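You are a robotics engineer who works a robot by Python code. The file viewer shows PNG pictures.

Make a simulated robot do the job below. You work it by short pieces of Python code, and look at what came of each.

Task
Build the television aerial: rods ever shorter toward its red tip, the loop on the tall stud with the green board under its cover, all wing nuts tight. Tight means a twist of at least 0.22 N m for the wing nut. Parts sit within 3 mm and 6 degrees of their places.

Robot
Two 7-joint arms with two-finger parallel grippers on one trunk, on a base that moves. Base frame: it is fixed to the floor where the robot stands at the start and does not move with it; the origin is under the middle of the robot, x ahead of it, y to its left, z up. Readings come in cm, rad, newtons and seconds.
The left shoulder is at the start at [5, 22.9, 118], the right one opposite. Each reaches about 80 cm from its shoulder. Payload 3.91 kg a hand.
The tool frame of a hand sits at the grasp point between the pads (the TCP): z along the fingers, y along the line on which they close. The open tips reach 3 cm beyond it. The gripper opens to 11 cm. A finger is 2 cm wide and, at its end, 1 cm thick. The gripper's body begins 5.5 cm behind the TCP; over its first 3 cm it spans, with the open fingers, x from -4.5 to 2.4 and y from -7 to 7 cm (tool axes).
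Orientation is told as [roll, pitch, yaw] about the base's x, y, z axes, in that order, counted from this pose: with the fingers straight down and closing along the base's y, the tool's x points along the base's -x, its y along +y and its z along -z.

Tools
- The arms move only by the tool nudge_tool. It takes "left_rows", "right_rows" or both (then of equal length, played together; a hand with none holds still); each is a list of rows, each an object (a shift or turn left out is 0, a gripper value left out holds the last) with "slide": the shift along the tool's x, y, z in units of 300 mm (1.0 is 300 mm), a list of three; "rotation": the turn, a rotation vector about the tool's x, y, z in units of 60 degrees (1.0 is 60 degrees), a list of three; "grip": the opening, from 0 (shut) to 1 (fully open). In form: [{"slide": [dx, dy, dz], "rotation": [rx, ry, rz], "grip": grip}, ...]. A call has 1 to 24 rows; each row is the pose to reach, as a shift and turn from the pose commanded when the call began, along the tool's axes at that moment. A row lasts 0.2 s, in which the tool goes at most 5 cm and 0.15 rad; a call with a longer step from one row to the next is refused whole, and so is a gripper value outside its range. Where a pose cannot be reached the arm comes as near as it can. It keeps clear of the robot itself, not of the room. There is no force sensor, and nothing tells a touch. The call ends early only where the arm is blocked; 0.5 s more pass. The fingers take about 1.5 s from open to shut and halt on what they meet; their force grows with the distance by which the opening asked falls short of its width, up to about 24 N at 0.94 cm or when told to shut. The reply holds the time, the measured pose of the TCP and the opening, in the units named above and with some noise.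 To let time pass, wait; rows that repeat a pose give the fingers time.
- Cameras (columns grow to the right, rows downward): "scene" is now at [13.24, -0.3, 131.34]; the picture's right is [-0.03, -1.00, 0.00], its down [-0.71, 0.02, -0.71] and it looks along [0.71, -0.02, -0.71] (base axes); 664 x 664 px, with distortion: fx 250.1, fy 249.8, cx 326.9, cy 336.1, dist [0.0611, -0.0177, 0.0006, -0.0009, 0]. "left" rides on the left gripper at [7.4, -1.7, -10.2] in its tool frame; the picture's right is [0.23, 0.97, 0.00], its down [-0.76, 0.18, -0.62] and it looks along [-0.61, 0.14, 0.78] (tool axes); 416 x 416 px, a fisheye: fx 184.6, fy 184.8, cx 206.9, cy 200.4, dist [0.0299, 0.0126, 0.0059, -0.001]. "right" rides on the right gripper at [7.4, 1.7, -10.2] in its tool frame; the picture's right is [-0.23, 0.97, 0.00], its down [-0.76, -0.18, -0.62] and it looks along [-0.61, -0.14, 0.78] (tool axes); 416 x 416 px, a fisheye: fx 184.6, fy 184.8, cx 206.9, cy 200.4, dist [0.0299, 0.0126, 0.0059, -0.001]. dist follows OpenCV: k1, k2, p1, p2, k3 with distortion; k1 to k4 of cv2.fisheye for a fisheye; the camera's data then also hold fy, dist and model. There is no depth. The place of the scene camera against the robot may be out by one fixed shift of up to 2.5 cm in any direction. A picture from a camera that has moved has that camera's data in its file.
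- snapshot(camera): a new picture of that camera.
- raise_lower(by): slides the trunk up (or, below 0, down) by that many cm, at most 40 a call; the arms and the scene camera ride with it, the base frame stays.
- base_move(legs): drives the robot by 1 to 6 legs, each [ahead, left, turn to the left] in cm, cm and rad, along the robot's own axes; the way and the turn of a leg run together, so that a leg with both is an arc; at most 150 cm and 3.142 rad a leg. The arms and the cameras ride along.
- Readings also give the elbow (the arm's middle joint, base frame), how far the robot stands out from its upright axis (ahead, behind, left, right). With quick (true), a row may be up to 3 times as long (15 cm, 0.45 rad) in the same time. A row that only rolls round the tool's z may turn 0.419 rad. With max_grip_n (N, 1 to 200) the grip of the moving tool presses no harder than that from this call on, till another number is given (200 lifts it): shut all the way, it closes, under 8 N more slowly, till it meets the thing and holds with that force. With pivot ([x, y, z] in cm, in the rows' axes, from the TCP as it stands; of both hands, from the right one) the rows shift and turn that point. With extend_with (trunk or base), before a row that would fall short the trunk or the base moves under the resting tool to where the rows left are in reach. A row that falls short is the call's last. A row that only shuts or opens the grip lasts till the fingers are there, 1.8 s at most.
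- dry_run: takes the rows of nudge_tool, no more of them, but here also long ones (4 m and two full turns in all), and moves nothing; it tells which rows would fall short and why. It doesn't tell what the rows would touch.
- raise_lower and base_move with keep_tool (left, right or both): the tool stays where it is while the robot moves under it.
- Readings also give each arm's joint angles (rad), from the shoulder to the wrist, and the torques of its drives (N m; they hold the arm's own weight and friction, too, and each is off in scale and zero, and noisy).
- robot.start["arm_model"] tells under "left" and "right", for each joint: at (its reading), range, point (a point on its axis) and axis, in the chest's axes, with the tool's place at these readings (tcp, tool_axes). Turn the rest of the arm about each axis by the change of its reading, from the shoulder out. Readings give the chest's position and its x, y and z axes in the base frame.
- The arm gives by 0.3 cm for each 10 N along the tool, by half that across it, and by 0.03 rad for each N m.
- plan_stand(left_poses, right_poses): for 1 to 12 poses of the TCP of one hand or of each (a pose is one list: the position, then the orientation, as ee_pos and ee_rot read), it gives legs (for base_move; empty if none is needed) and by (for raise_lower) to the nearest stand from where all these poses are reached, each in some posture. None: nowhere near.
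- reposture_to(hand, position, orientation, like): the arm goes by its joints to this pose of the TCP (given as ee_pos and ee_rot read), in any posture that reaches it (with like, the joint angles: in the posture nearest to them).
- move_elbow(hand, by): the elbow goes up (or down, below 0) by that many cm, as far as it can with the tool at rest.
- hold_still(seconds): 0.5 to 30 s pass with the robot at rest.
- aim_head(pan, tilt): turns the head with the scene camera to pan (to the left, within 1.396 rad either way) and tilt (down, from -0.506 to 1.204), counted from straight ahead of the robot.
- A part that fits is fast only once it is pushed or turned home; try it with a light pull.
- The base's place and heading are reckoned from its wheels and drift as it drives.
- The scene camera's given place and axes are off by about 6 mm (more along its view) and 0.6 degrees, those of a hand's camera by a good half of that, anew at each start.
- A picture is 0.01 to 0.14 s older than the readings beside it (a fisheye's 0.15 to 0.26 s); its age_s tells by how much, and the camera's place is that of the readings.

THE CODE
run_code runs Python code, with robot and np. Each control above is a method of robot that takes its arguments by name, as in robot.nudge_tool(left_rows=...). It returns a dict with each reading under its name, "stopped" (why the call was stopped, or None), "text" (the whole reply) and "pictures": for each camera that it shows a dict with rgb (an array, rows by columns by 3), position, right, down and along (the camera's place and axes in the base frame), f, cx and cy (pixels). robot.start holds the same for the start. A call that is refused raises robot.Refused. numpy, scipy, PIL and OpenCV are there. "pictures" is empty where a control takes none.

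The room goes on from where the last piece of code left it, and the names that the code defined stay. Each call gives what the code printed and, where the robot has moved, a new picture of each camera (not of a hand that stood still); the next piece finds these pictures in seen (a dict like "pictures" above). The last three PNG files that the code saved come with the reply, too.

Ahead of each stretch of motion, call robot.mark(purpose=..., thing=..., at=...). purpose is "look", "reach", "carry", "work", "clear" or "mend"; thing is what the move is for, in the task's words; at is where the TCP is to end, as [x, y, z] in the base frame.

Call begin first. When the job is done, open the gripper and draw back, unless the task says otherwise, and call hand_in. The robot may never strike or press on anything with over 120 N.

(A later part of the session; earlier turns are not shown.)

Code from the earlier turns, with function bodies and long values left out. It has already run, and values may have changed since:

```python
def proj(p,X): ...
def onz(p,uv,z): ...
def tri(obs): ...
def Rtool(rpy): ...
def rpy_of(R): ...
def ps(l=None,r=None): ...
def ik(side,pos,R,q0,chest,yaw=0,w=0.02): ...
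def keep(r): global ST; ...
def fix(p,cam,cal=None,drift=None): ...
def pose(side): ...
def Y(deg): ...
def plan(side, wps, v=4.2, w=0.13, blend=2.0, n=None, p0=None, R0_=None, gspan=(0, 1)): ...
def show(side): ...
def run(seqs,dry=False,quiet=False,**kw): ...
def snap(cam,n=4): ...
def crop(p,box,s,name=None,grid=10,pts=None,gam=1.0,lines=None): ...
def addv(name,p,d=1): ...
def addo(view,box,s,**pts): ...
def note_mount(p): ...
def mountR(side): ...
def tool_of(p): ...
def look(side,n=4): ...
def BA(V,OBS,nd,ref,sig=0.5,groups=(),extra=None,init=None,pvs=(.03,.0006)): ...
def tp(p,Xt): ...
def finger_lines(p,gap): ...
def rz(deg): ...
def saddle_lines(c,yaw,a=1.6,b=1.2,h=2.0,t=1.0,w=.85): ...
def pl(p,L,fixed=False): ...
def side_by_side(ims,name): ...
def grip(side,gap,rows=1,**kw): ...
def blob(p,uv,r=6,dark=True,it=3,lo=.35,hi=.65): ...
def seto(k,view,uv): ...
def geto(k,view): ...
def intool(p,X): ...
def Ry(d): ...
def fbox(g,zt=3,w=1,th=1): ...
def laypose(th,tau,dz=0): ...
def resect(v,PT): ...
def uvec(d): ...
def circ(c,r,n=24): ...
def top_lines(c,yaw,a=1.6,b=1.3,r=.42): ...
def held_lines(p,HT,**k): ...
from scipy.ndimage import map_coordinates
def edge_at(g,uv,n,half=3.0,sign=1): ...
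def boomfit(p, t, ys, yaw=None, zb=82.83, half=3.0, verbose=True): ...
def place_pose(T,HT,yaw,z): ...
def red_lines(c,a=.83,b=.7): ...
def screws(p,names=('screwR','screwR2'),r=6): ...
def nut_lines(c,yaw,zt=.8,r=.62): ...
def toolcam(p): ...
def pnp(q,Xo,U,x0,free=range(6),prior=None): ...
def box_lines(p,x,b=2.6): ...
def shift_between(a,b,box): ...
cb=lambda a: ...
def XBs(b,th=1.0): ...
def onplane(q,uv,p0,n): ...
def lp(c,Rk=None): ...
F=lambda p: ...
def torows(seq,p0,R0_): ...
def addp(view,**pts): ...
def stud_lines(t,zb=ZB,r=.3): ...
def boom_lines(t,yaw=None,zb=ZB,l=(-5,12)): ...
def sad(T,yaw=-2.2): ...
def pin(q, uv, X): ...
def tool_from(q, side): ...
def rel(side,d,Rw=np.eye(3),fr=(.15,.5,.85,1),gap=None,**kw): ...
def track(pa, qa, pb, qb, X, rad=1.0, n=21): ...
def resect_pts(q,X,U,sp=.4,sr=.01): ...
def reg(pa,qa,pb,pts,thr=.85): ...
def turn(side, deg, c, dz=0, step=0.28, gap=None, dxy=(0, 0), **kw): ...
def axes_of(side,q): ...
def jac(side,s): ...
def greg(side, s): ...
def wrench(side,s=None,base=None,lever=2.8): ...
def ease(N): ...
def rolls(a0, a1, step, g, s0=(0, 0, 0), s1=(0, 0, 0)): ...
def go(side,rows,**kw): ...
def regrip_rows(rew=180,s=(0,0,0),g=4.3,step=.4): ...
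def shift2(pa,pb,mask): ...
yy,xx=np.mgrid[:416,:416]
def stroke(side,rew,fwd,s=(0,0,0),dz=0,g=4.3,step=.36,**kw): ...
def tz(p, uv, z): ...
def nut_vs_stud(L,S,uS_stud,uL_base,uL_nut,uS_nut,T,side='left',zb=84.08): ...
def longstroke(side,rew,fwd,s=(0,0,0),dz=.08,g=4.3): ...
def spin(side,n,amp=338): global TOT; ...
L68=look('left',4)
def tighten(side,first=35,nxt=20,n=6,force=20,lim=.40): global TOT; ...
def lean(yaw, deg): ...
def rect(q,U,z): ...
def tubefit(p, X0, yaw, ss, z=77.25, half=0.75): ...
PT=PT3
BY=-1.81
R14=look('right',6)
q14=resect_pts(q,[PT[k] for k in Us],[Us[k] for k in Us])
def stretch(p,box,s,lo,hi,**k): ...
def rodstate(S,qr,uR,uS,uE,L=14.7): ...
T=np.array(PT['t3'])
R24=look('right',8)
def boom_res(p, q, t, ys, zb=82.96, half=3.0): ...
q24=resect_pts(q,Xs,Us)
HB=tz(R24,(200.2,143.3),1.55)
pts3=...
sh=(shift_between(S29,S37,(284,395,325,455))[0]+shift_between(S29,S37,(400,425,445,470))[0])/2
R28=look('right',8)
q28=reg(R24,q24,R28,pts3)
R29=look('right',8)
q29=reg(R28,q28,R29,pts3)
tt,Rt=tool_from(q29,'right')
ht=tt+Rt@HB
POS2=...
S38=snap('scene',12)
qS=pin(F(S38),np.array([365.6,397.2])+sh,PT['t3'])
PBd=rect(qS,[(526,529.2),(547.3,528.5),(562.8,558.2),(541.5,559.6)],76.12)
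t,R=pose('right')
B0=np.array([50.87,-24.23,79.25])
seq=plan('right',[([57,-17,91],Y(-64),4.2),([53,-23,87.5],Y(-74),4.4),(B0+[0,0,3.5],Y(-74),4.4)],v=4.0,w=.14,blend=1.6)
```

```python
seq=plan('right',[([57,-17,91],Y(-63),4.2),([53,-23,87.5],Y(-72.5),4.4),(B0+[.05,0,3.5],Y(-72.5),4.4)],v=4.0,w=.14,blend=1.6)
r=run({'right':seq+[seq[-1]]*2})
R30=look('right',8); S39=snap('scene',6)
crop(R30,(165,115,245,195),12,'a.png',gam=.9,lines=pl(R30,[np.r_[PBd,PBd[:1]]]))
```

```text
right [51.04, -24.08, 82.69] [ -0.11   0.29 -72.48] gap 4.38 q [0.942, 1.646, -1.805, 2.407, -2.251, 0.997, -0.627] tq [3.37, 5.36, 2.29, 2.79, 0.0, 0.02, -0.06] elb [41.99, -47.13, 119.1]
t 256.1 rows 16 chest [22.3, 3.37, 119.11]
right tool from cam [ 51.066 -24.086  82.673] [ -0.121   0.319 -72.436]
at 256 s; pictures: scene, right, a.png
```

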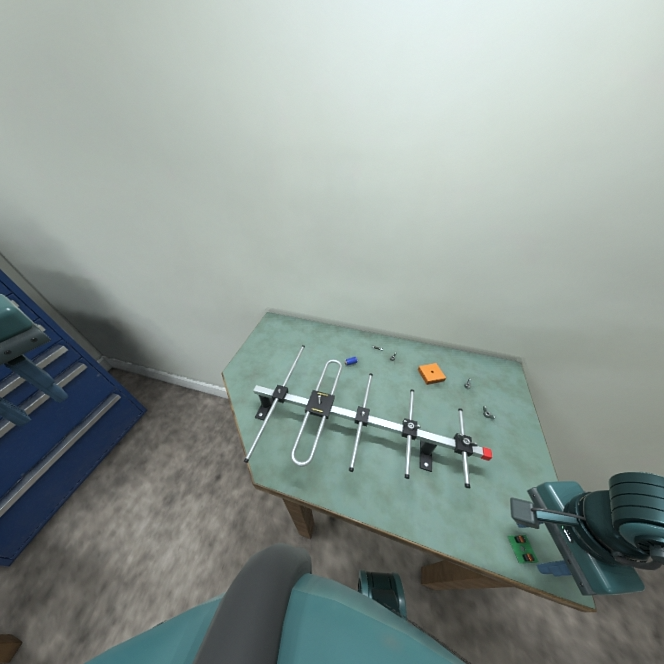

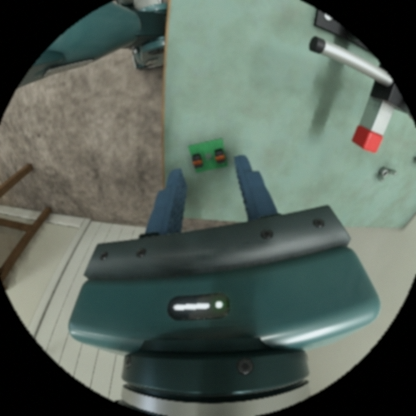

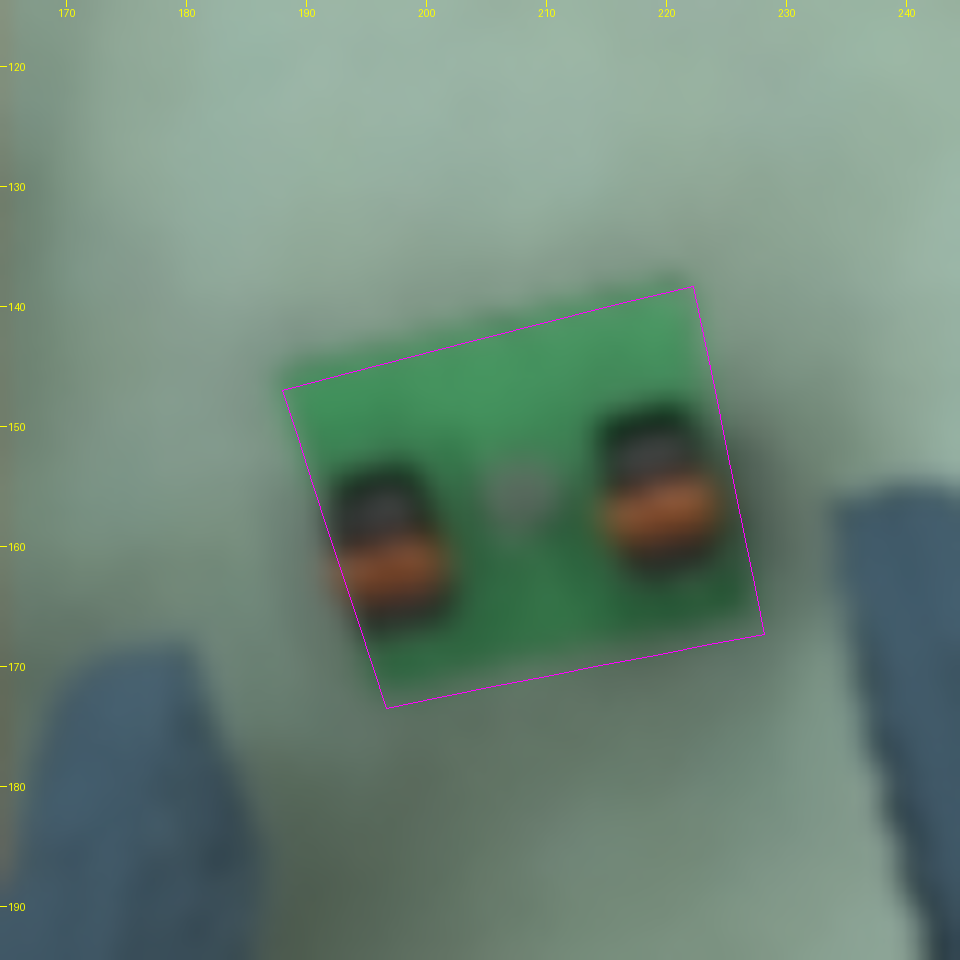

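```python
q=F(R30); Pq=rect(q,[(187.3,145.2),(221.7,137.3),(227,165.5),(195.5,172.5)],76.12); hb=onz(q,(207.8,155.8),76.12); print(hb,Pq.mean(0))
for z in (76.8,76.95,77.1): c0=onz(q,(197.2,161.8),z);c1=onz(q,(219.5,157),z); print(z,(c0+c1)/2,np.linalg.norm(c1-c0),np.degrees(np.arctan2(*(c1-c0)[1::-1])))
```

```text
ctr [ 50.83 -24.05  76.12] sides [3.5  3.21 3.48 3.25] dirs [  17.7  -73.7 -161.6  106.8]
[ 50.826 -24.077  76.12 ] [ 50.827 -24.048  76.12 ]
76.8 [ 50.877 -24.156  76.8  ] 2.289006935148764 17.56962724916513
76.95 [ 50.871 -24.085  76.95 ] 2.2685224105134103 17.569627249165087
77.1 [ 50.865 -24.013  77.1  ] 2.248037885878058 17.569627249165137
at 256 s; pictures: none, as the robot has not moved
```

```python
gb=np.array([50.84,-24.07,79.25]); Rb=Y(-72.4)
seq=plan('right',[(gb+[0,0,1.8],Rb,4.3),(gb,Rb,4.2)],v=1.7,blend=.5)
r=run({'right':seq+[seq[-1]]}); wrench('right')
R31=look('right',8); q=F(R31)
crop(R31,(165,135,245,215),12,'a.png',gam=.9,lines=pl(R31,[np.r_[Pq,Pq[:1]],circ(hb,.4)])+finger_lines(R31,4.2)); print(intool(R31,hb))
```

```text
right [50.79, -24.32, 79.24] [ -0.11  -0.23 -72.48] gap 4.19 q [0.883, 1.559, -1.848, 2.327, -2.356, 0.941, -0.552] tq [3.55, 5.35, 2.48, 2.54, 0.08, -0.09, -0.07] elb [43.87, -46.51, 117.34]
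t 257.4 rows 6 chest [22.29, 3.37, 119.11]
right lateral F [ 0.3 -0.5] twist -0.02 tq [ 3.55  5.35  2.48  2.54  0.08 -0.09 -0.07]
right tool from cam [ 50.891 -24.157  79.324] [ -0.228  -0.361 -72.386]
[ 0.116 -0.025  3.203]
at 257 s; pictures: scene, right, a.png
```

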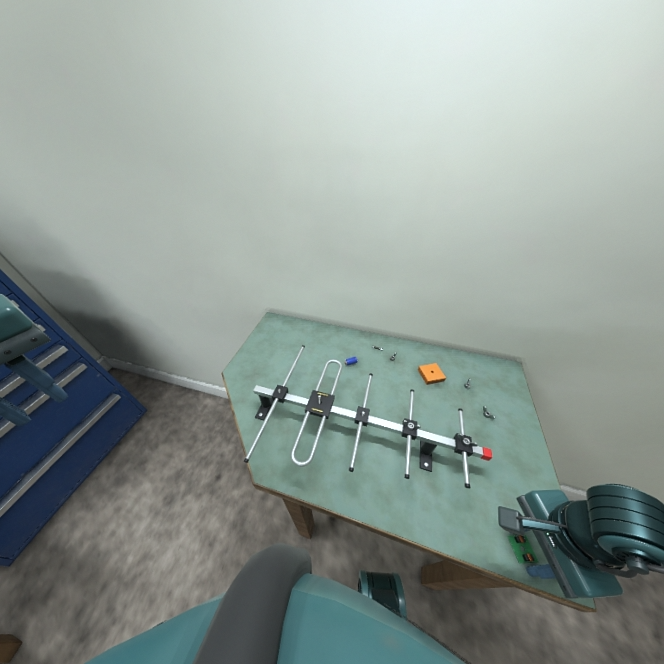

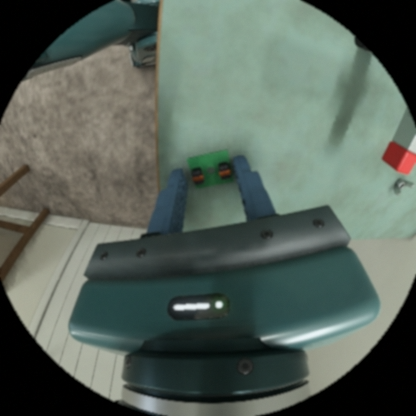

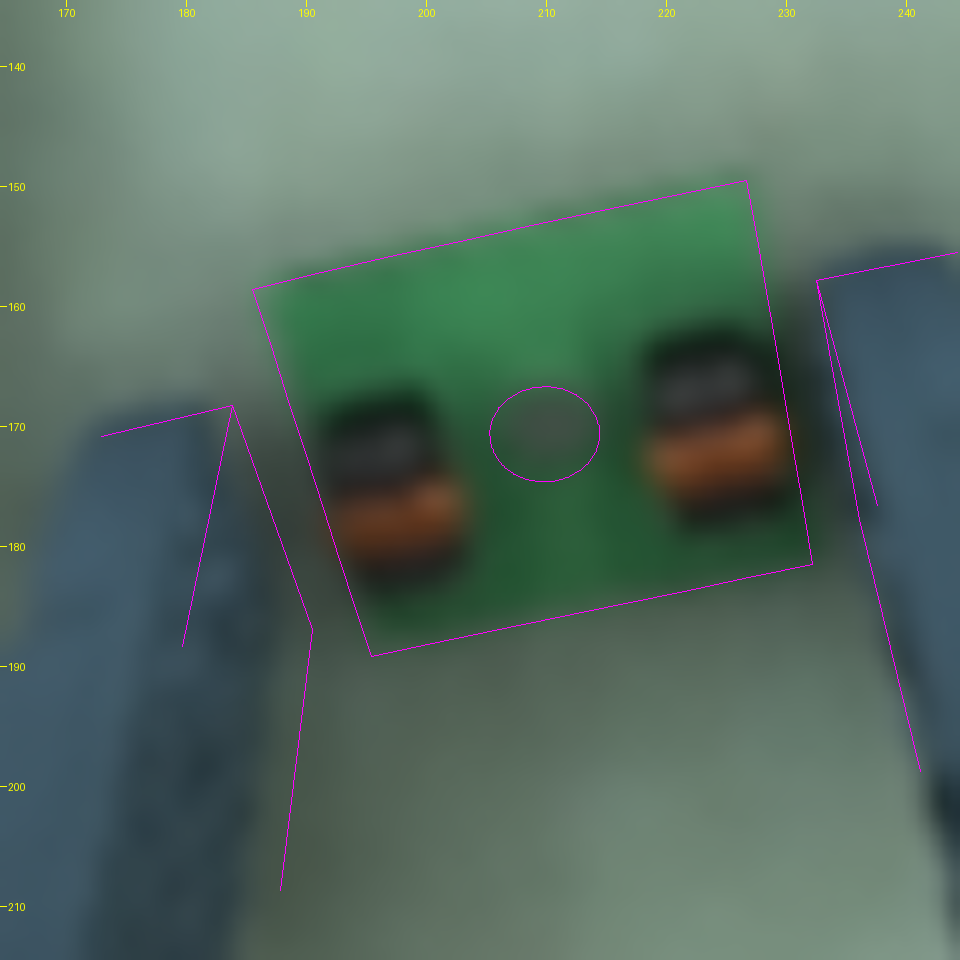

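```python
grip('right',0,max_grip_n=12); wrench('right')
R32=look('right',8)
side_by_side([crop(R_,(175,140,245,205),12,None,gam=.8) for R_ in (R31,R32)],'a.png')
```

```text
right [50.82, -24.31, 79.25] [ -0.11  -0.23 -72.48] gap 3.12 q [0.883, 1.559, -1.847, 2.325, -2.356, 0.941, -0.552] tq [3.3, 5.74, 2.26, 2.96, 0.03, -0.03, -0.06] elb [43.87, -46.51, 117.34]
right lateral F [ 0.1 -0.2] twist -0.01 tq [ 3.3   5.74  2.26  2.96  0.03 -0.03 -0.06]
right tool from cam [ 50.925 -24.152  79.33 ] [ -0.194  -0.342 -72.391]
at 258 s; pictures: scene, right, a.png
```

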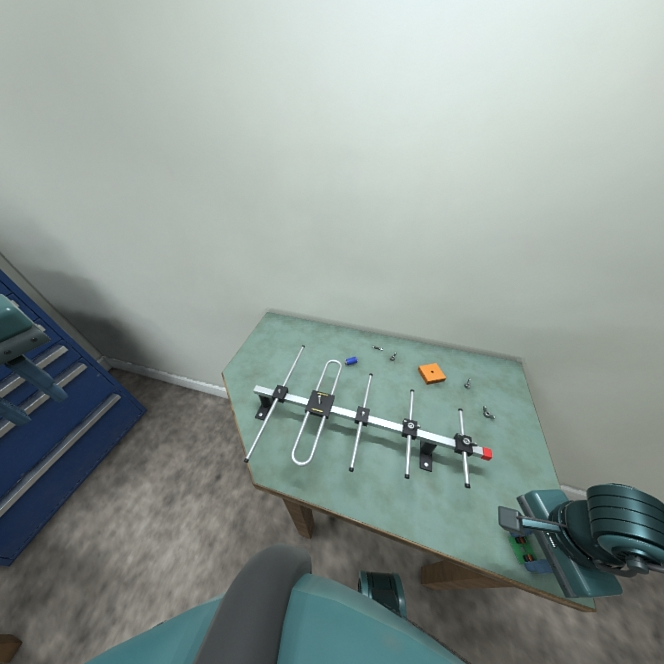

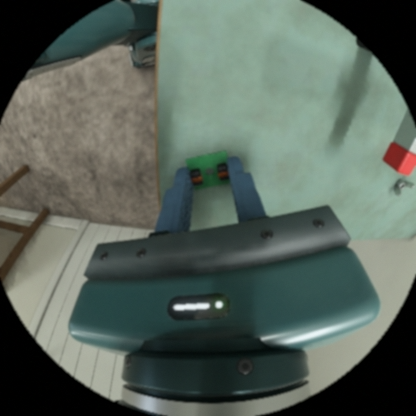

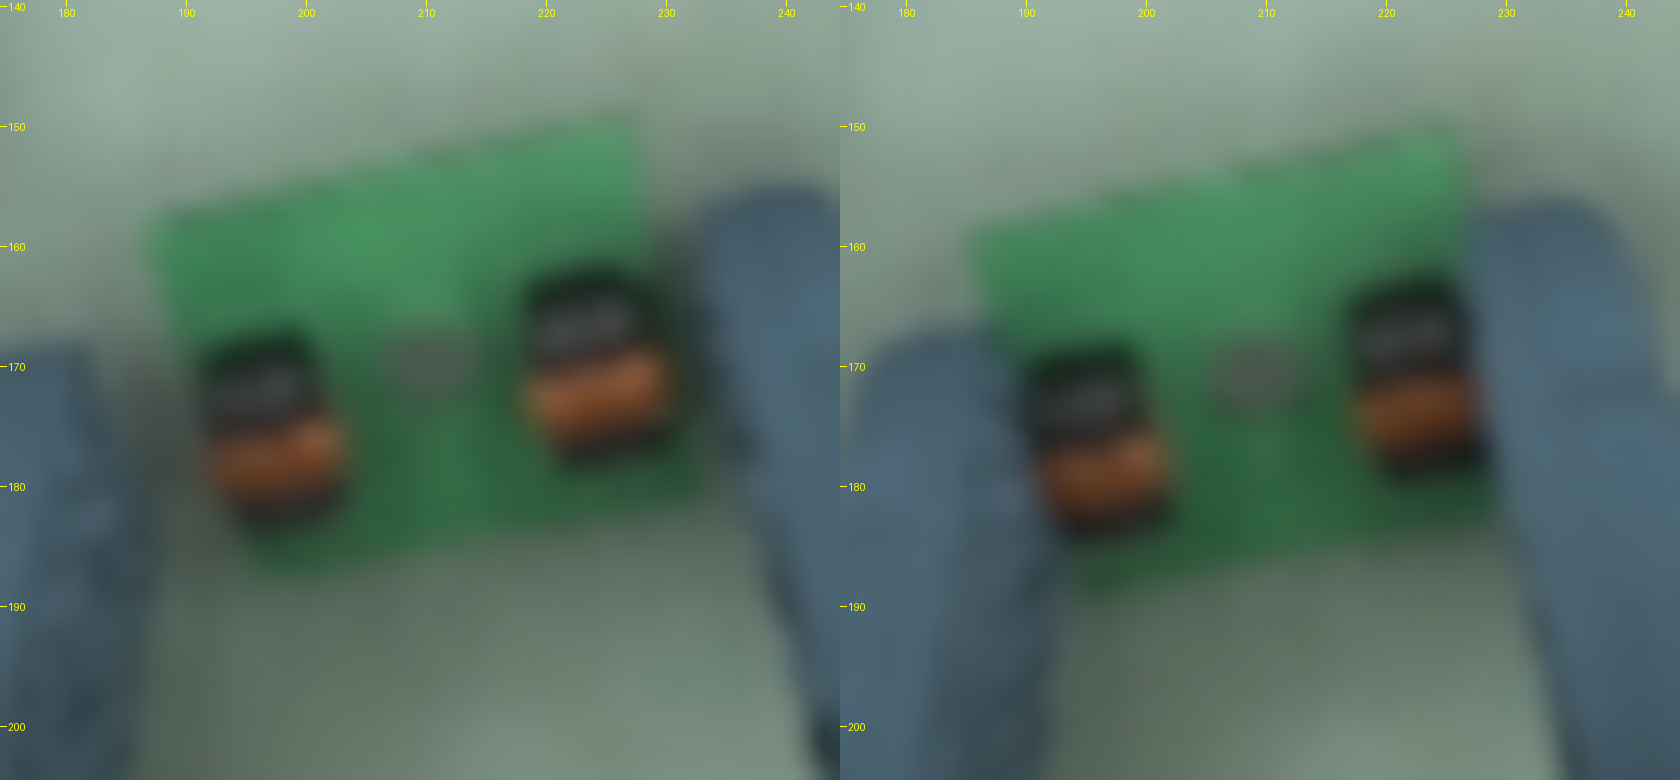

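```python
T=np.array(PT['t2']); robot.mark(purpose='carry',thing='green board',at=[T[0],T[1],87.3])
t,R=pose('right')
r=run({'right':plan('right',[(t+[.3,.2,3.5],R,0)],v=1.8)})
R33=look('right',8)
side_by_side([crop(R_,(175,140,245,205),12,None,gam=.8) for R_ in (R32,R33)],'a.png')
mB=(xx>187)&(xx<229)&(yy>160)&(yy<183); print(shift2(R32,R33,mB))
```

```text
right [51.03, -24.1, 82.99] [ -0.11  -0.23 -72.48] gap 3.12 q [0.925, 1.642, -1.78, 2.416, -2.257, 1.016, -0.614] tq [3.35, 5.2, 2.61, 2.65, 0.02, 0.02, -0.08] elb [42.2, -47.11, 119.04]
t 259.6 rows 4 chest [22.29, 3.37, 119.11]
right tool from cam [ 51.102 -23.935  82.961] [ -0.02   -0.309 -72.247]
(array([ 0.06, -0.06]), np.float64(0.985))
at 260 s; pictures: scene, right, a.png
```

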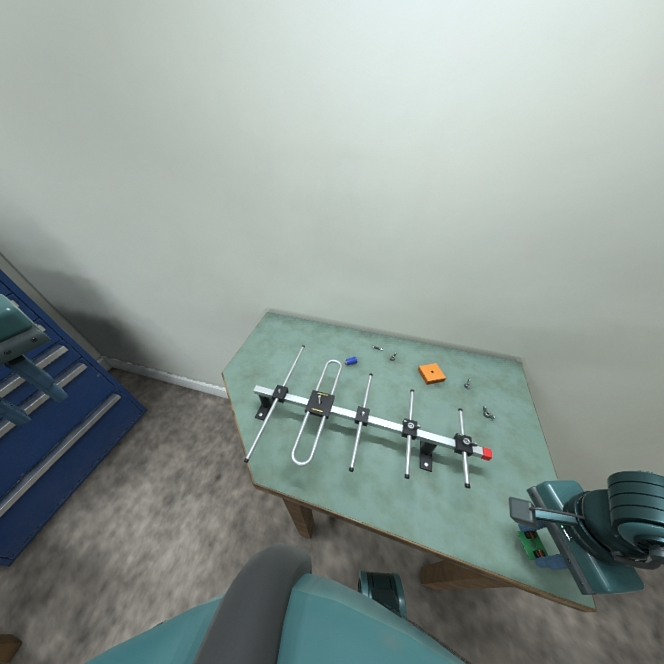

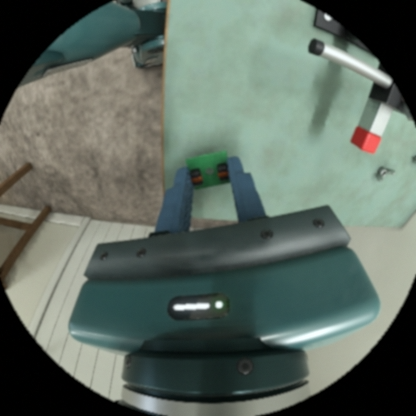

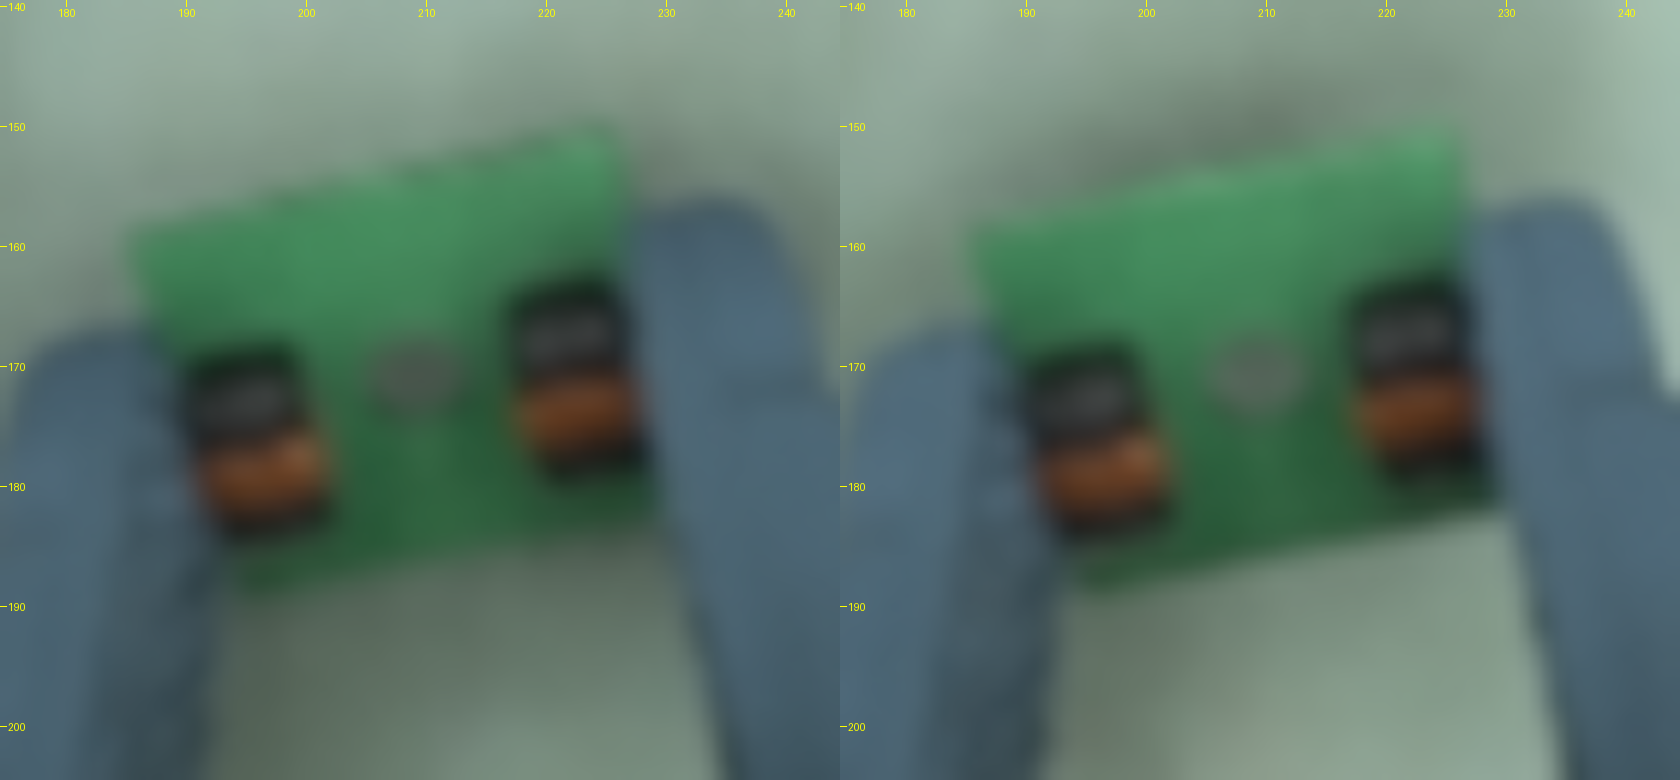

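```python
HBd=tz(R33,(209.2,170.8),3.08); print(HBd)
RP=Y(BY-90); pb=T+[0,0,.75]-RP@HBd; print(pb)
seq=plan('right',[([53,-22.5,87.5],Y(-73),0),([56.5,-16.5,91.5],Y(-76),0),(pb+[-.5,-3,2],RP,0),(pb+[0,0,.8],RP,0),(pb,RP,0)],v=4.0,w=.14,blend=1.4)
r=run({'right':seq},dry=True)
if 'every row' in r['text']:
    r=run({'right':seq+[seq[-1]]*2})
    R34=look('right',8); S40=snap('scene',8)
    ln=[circ(T,.3),circ([T[0],T[1],84.05],.4)]+top_lines([T[0],T[1],84.05],BY,2.56,2.56,.4)
    crop(R34,(160,110,260,210),9,'a.png',gam=.7,lines=pl(R34,ln))
```

```text
[ 0.194 -0.072  3.08 ]
[63.813 14.746 90.102]
14 every row is in reach
right [63.93, 14.58, 89.95] [  0.11  -0.06 -91.85] gap 3.12 q [1.3, 0.286, -1.555, 1.618, -1.834, 1.524, 0.086] tq [13.88, 0.07, 5.66, 1.8, -0.06, -0.06, -0.02] elb [63.54, -15.42, 110.93]
t 262.9 rows 16 chest [22.36, 3.42, 119.03]
right tool from cam [64.001 14.653 89.898] [  0.037  -0.069 -91.749]
at 263 s; pictures: scene, right, a.png
```

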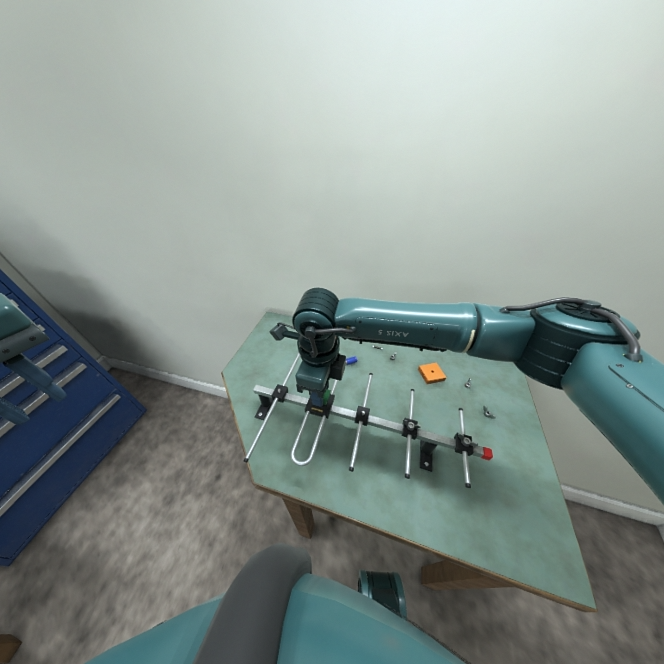

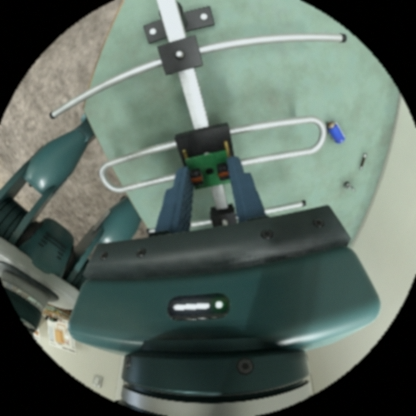

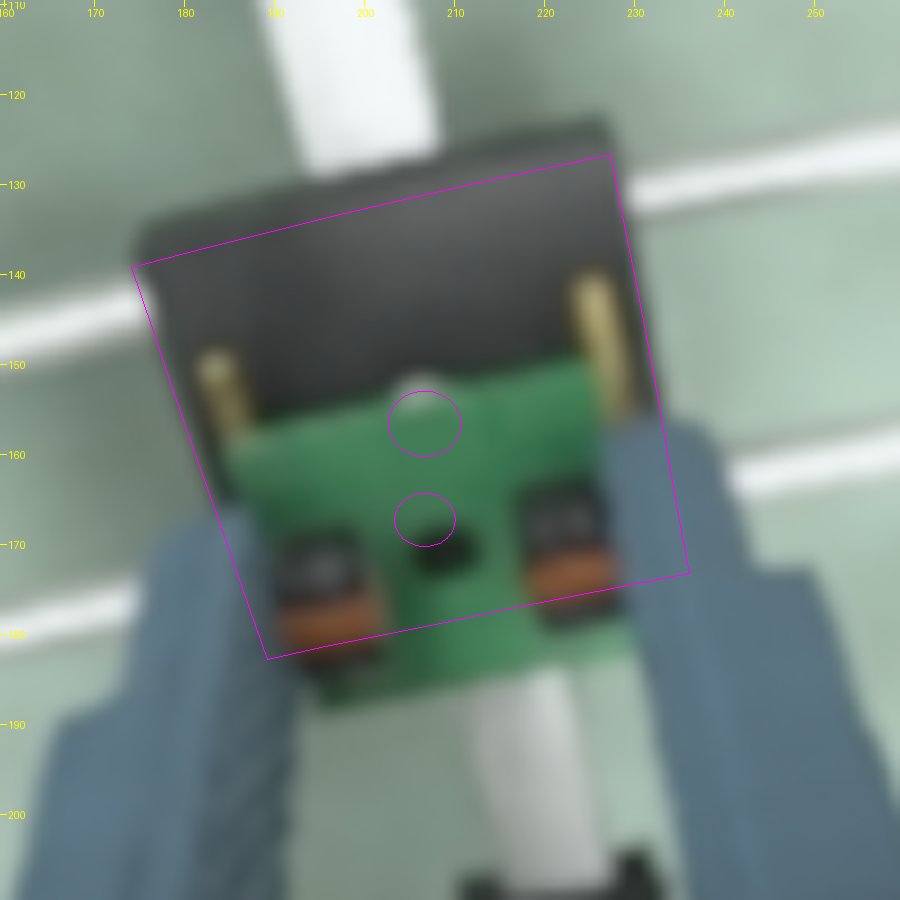

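```python
q=F(R34)
print([ (k,proj(q,PT[k]).round(1)) for k in ('t1','screwL','screwL2','t3')])
a=crop(R34,(135,0,225,80),9,None,gam=.9); b=crop(S40,(295,370,345,425),14,None,gam=.7); side_by_side([a,b],'a.png')
# strips in the map, from the earlier registered views
def tri_pt(obs): 
    X,res=tri(obs); print(X.round(2),res); return X
side_by_side([crop(R14,(112,108,165,170),12,None,gam=.9),crop(R24,(272,80,325,142),12,None,gam=.9)],'b.png')
```

```text
[('t1', array([177.8,  57.8])), ('screwL', array([153.1,  33.7])), ('screwL2', array([203.5,  19.1])), ('t3', array([224.1, 226. ]))]
at 263 s; pictures: a.png, b.png
```

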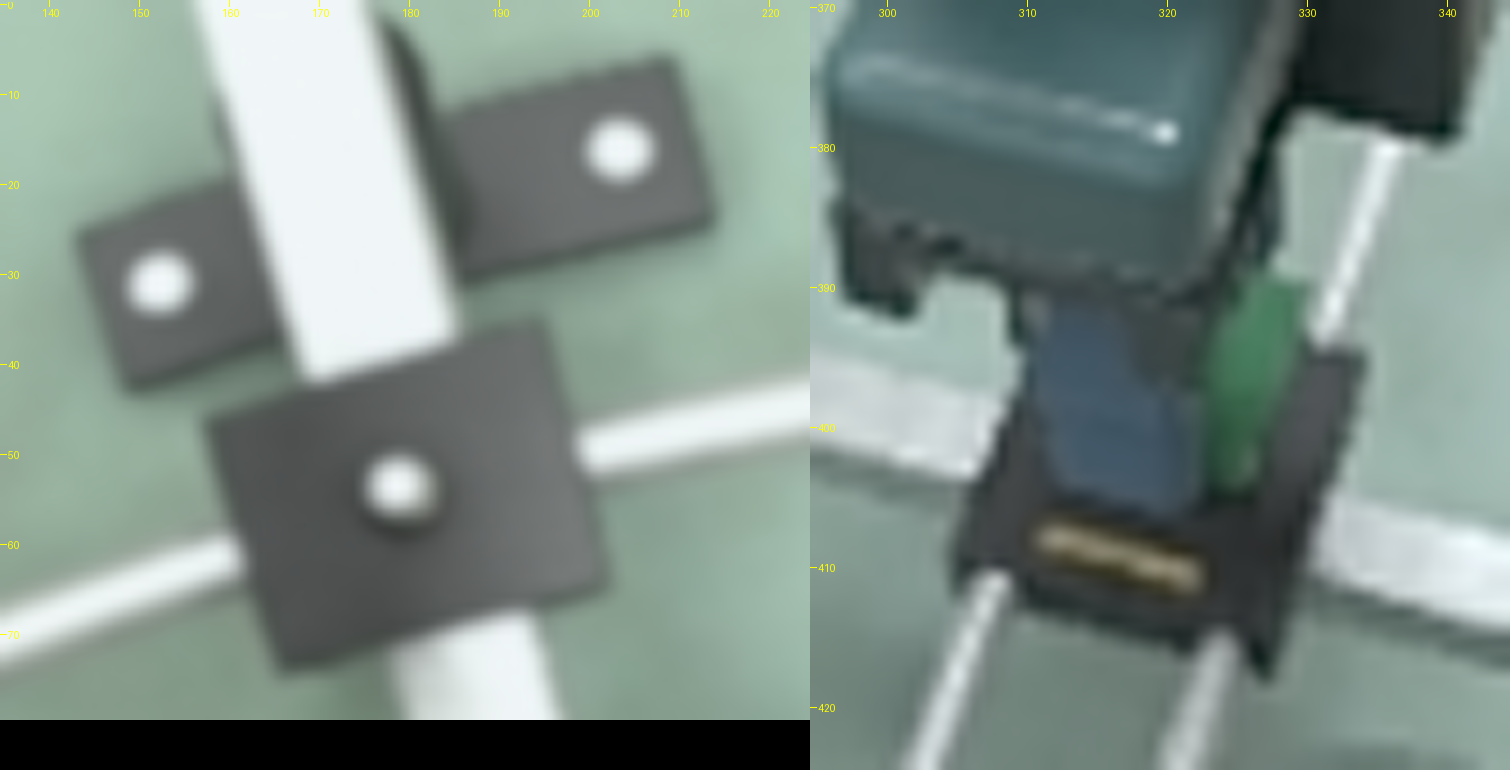

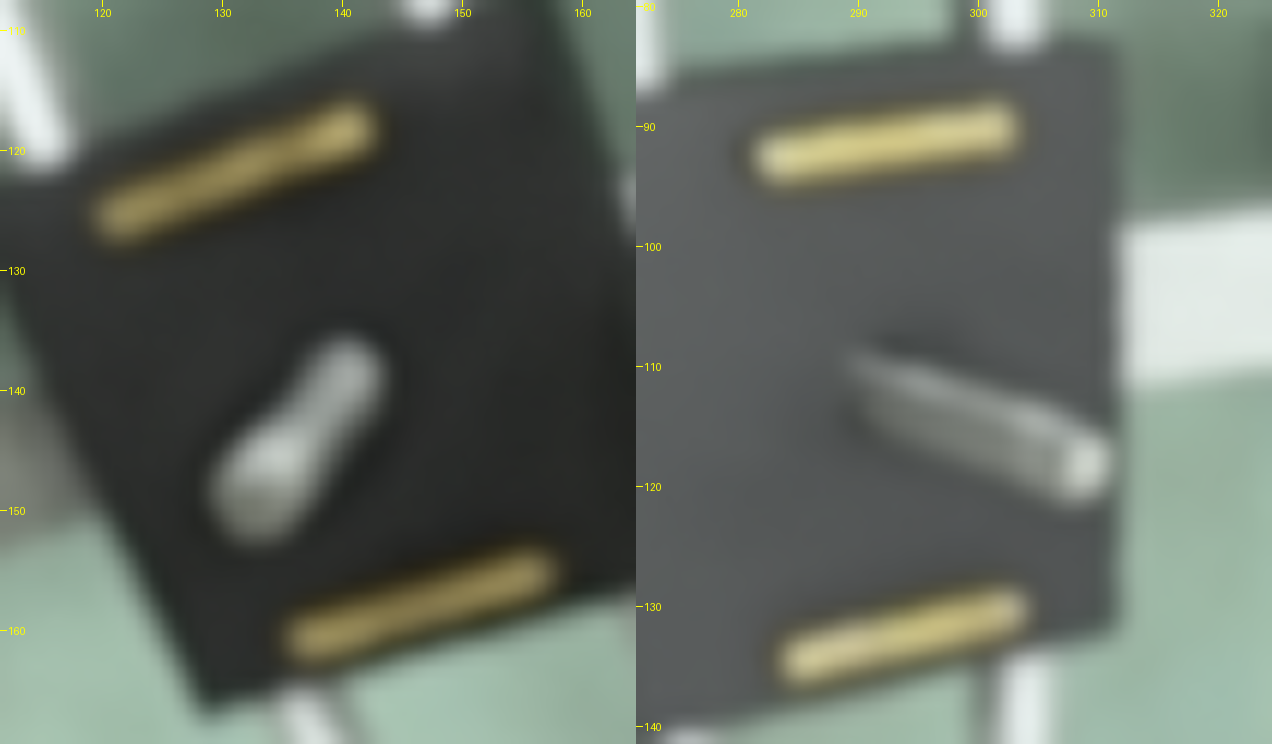

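```python
ST_={k:tri_pt([(q14,np.array(a)),(q24,np.array(b))]) for k,a,b in (('mm',(120.2,126.3),(282.2,93)),('mp',(142,117.8),(302.5,90)),('pm',(136.2,161.2),(284.3,135)),('pp',(157.2,154.7),(303.5,130)))}
print(np.mean(list(ST_.values()),0)-T)
Xs=[PT['t1'],PT['screwL'],PT['screwL2'],PT['footL1'],PT['footL2'],ST_['mp'],ST_['pp']]
Us=[(178.8,53.6),blob(R34,(152.3,31),5,False),blob(R34,(203.3,16.2),5,False),(148.5,44),(214,24.5),(183.5,149.3),(225,140.5)]
q34=resect_pts(q,Xs,Us); boom_res(R34,q34,T,[3.8,4.5,5.5,6.5,7.3,12.5,13.5])
tt,Rt=tool_from(q34,'right'); h=tt+Rt@HBd; print(tt,np.degrees(rpy_of(Rt)),'hole top - stud',h-T)
brd=[tt+l@Rt.T for l in top_lines(HBd,0,1.61,1.75,.38)]
ln=[circ(T,.3),circ([T[0],T[1],84.05],.4)]+top_lines([T[0],T[1],84.05],BY,2.56,2.56,.4)+brd
sh=shift_between(S39,S40,(285,420,325,470))[0]; print(sh)
a=crop(R34,(170,120,245,195),11,None,gam=.7,lines=pl(q34,ln,True))
b=crop(S39,(300,380,340,425),18,None,gam=.7); side_by_side([a,b],'a.png')
```

```text
[61.67 13.76 84.33] [[-0.0, -0.0], [0.0, 0.0]]
[61.74 16.14 84.21] [[-0.0, -0.0], [0.0, 0.0]]
[65.67 13.61 84.3 ] [[0.0, 0.0], [-0.0, -0.0]]
[65.74 16.04 84.22] [[0.0, 0.0], [-0.0, -0.0]]
[-0.043 -0.053 -2.006]
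resect [-0.306 -0.248 -0.158 -0.002 -0.01   0.001] res [-0.5  0.1  0.1 -0.1 -0.1  0.1 -0.  -0.5  0.2  0.3  0.2  0.3  0.  -0.6]
[[ 3.8   4.5   5.5   6.5   7.3  12.5  13.5 ]
 [ 0.04  0.04  0.03  0.04  0.06  0.03  0.06]
 [-0.   -0.03 -0.02 -0.03 -0.04  0.04  0.05]
 [ 0.02  0.01  0.    0.    0.01  0.03  0.05]]
[63.805 14.381 89.74 ] [  0.601  -0.178 -91.721] hole top - stud [ 0.024 -0.375  0.387]
[-0.147 -0.319]
at 263 s; pictures: a.png
```

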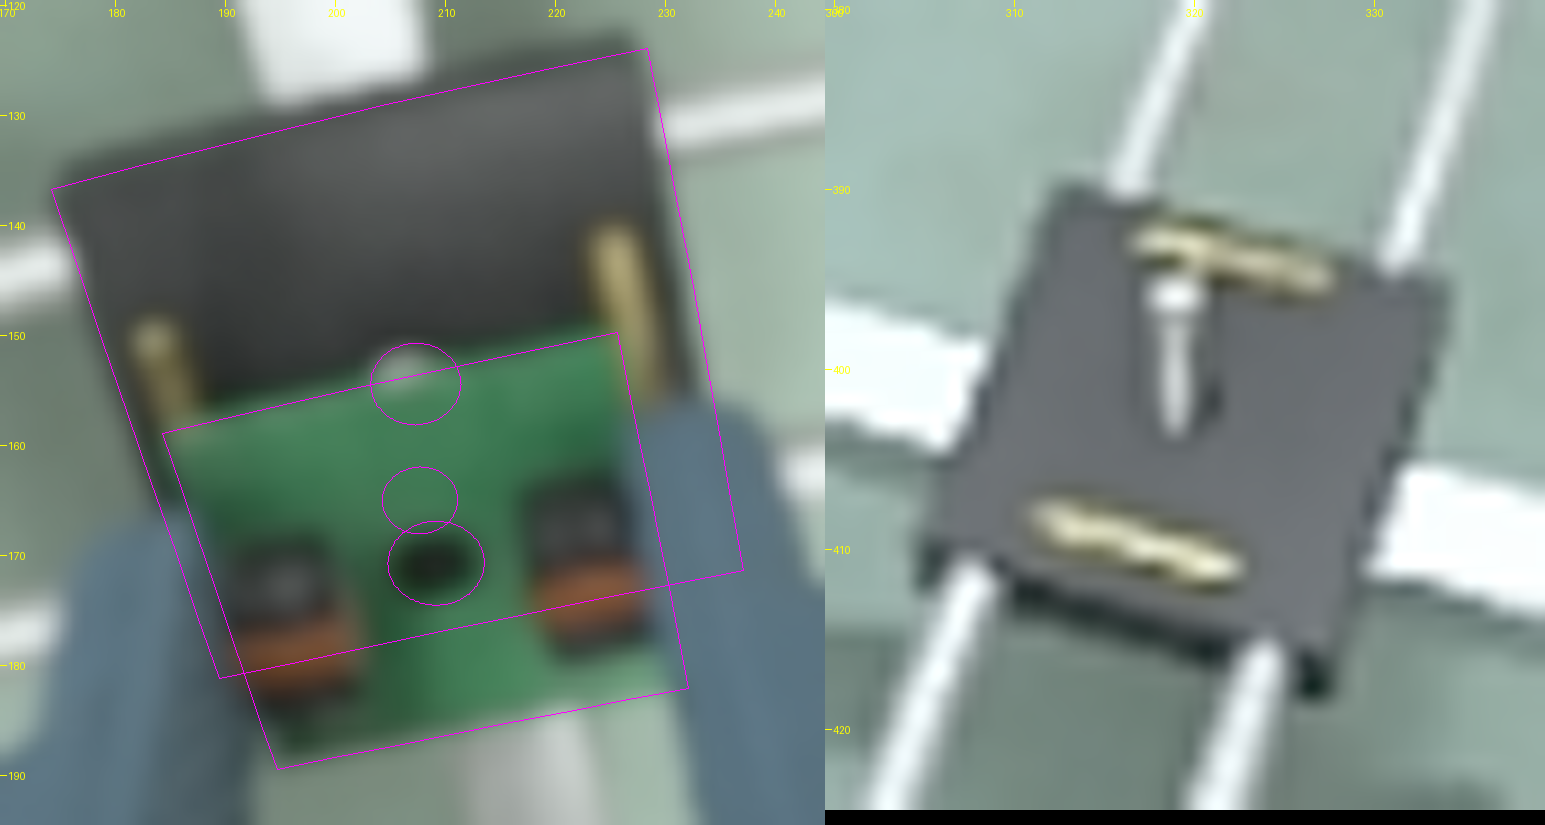

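```python
uT2=np.array([318.9,395.9]); qS=pin(F(S40),uT2+sh,T)
crop(S40,(300,380,340,425),20,'a.png',gam=.7,lines=pl(qS,brd+top_lines([T[0]-.04,T[1]-.05,84.05],BY,2.56,2.56,.4),True))
```

```text
at 263 s; pictures: a.png
```

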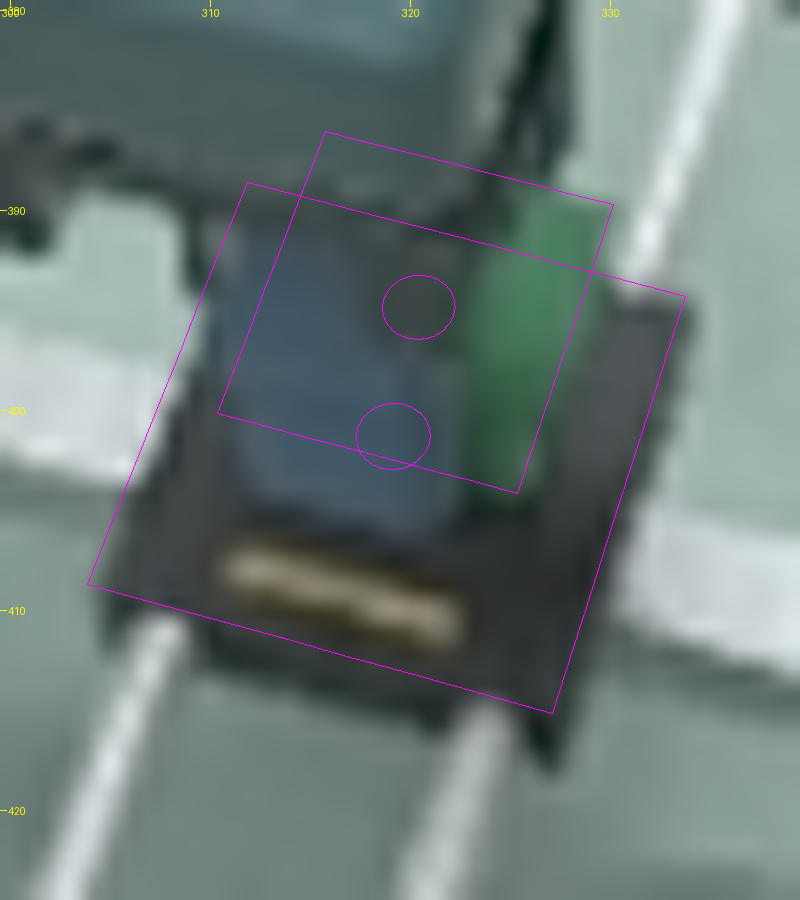

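```python
t,R=pose('right'); dd=np.array([-.02,.39,.03])
r=run({'right':[(t+dd*a,R,0) for a in (.35,.85,1,1,1)]})
R35=look('right',10); S41=snap('scene',8)
pts4=[(PT['screwL'],1.0),(PT['screwL2'],1.0),(PT['t1'],.8),(PT['t1']+[1.6,-1.3,-.6],.9),(PT['t1']+[-1.6,-1.3,-.6],.9),(T+[2.3,2.3,-2.2],.9),(T+[-2.3,2.3,-2.2],.9),(T+[12.5,0,-2.7],2.2),(T+[-12.5,.4,-2.7],2.2)]
q35=reg(R34,q34,R35,pts4); tt,Rt=tool_from(q35,'right'); h=tt+Rt@HBd; print(tt,np.degrees(rpy_of(Rt)),'hole top - stud',h-T)
side_by_side([stretch(R35,(192,145,226,182),22,0,160,lines=pl(q35,[circ(T,.3),circ(h,.38),circ([T[0],T[1],84.05],.4)],True)),stretch(R35,(192,145,226,182),22,0,120)],'a.png')
```

```text
right [63.85, 15.09, 89.97] [  0.11  -0.06 -91.85] gap 3.12 q [1.302, 0.276, -1.553, 1.609, -1.833, 1.525, 0.089] tq [14.34, -0.01, 5.59, 1.7, -0.03, 0.0, -0.06] elb [63.46, -14.88, 110.9]
t 264.0 rows 5 chest [22.36, 3.41, 119.03]
right tool from cam [63.816 14.952 89.981] [  0.052  -0.016 -91.736]
resect [-0.17  -0.231 -0.16  -0.    -0.01   0.001] res [-0.1 -0.   0.   0.  -0.1 -0.   0.1  0.1 -0.1 -0.   0.  -0.1  0.  -0.1  0.   0.1  0.1 -0. ]
[63.754 14.718 89.806] [  0.599  -0.014 -91.698] hole top - stud [-0.027 -0.03   0.454]
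at 264 s; pictures: scene, right, a.png
```

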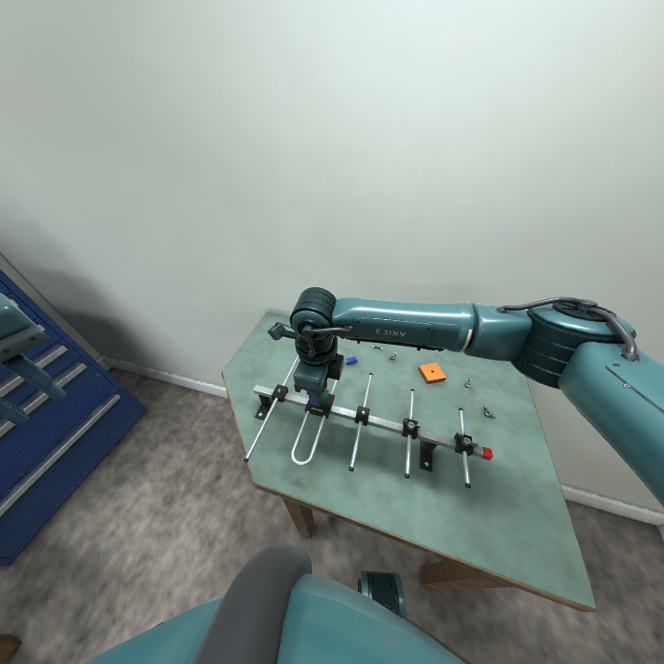

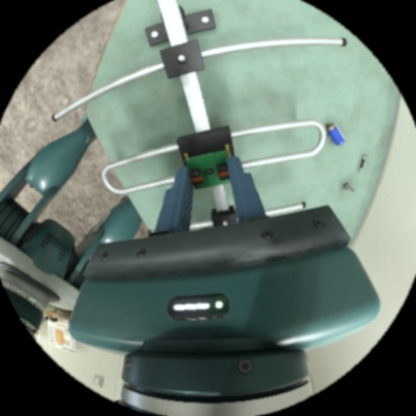

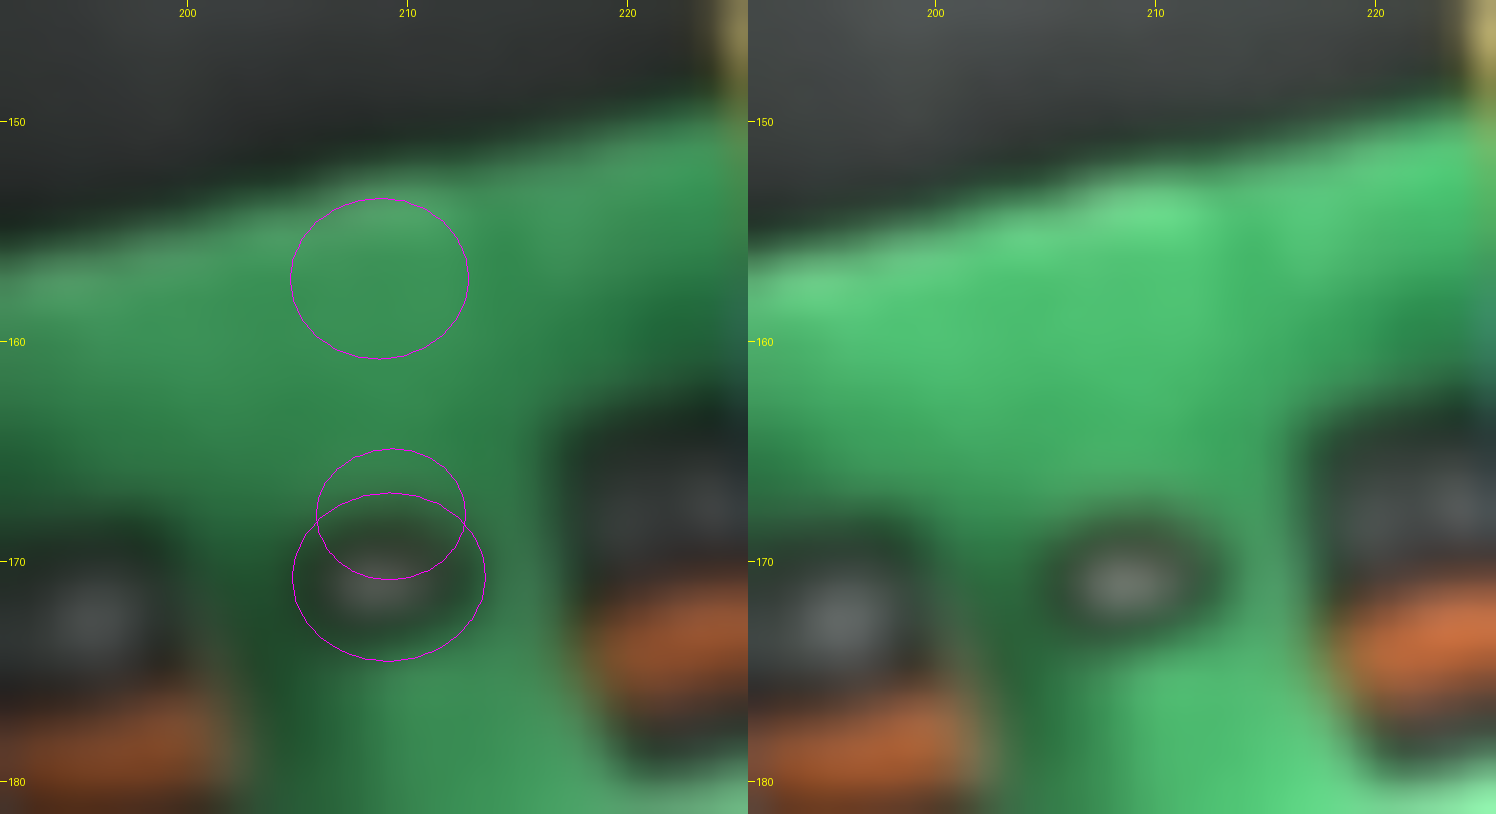

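```python
sh=shift_between(S39,S41,(285,420,325,470))[0]; qS=pin(F(S41),uT2+sh,T); print(sh)
brd=[tt+l@Rt.T for l in top_lines(HBd,0,1.61,1.75,.38)]
def green_edge(S,qS,c):
    g=S['rgb']; gr=g[...,1]-g[...,0]; out=[]
    for x in (-1.3,-.8,-.3,.2):
        w=np.linspace(-2.2,-1.0,49); X=np.array(c)+uvec(BY)*x+np.outer(w,uvec(BY+90)); U=proj(qS,X); v=map_coordinates(gr,U.T[::-1],order=1); lo,hi=v[:6].mean(),v[-8:].mean(); out.append(round(np.interp((lo+hi)/2,np.maximum.accumulate(v),w),2))
    return out
print(green_edge(S41,qS,T+[0,0,.5]),green_edge(S40,pin(F(S40),uT2+[-.147,-.319],T),T+[0,-.375,.45]))
crop(S41,(300,380,340,425),20,'a.png',gam=.7,lines=pl(qS,brd+top_lines([T[0]-.04,T[1]-.05,84.05],BY,2.56,2.56,.4),True))
print(S39['rgb'][393:399,315:323].mean(2).round())
```

```text
[-0.14  -0.316]
[np.float64(-1.75), np.float64(-1.73), np.float64(-1.74), np.float64(-1.68)] [np.float64(-1.78), np.float64(-1.74), np.float64(-1.71), np.float64(-1.71)]
[[ 74.  74. 128. 178. 181. 190. 142. 114.]
 [ 75.  71.  64.  54.  67. 142. 128. 137.]
 [ 76.  74.  68. 114. 154. 138.  56.  50.]
 [ 77.  74.  78. 182. 250. 183.  69.  64.]
 [ 78.  74.  72. 117. 149. 111.  64.  70.]
 [ 77.  73.  69. 105. 165.  97.  66.  70.]]
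at 264 s; pictures: a.png
```

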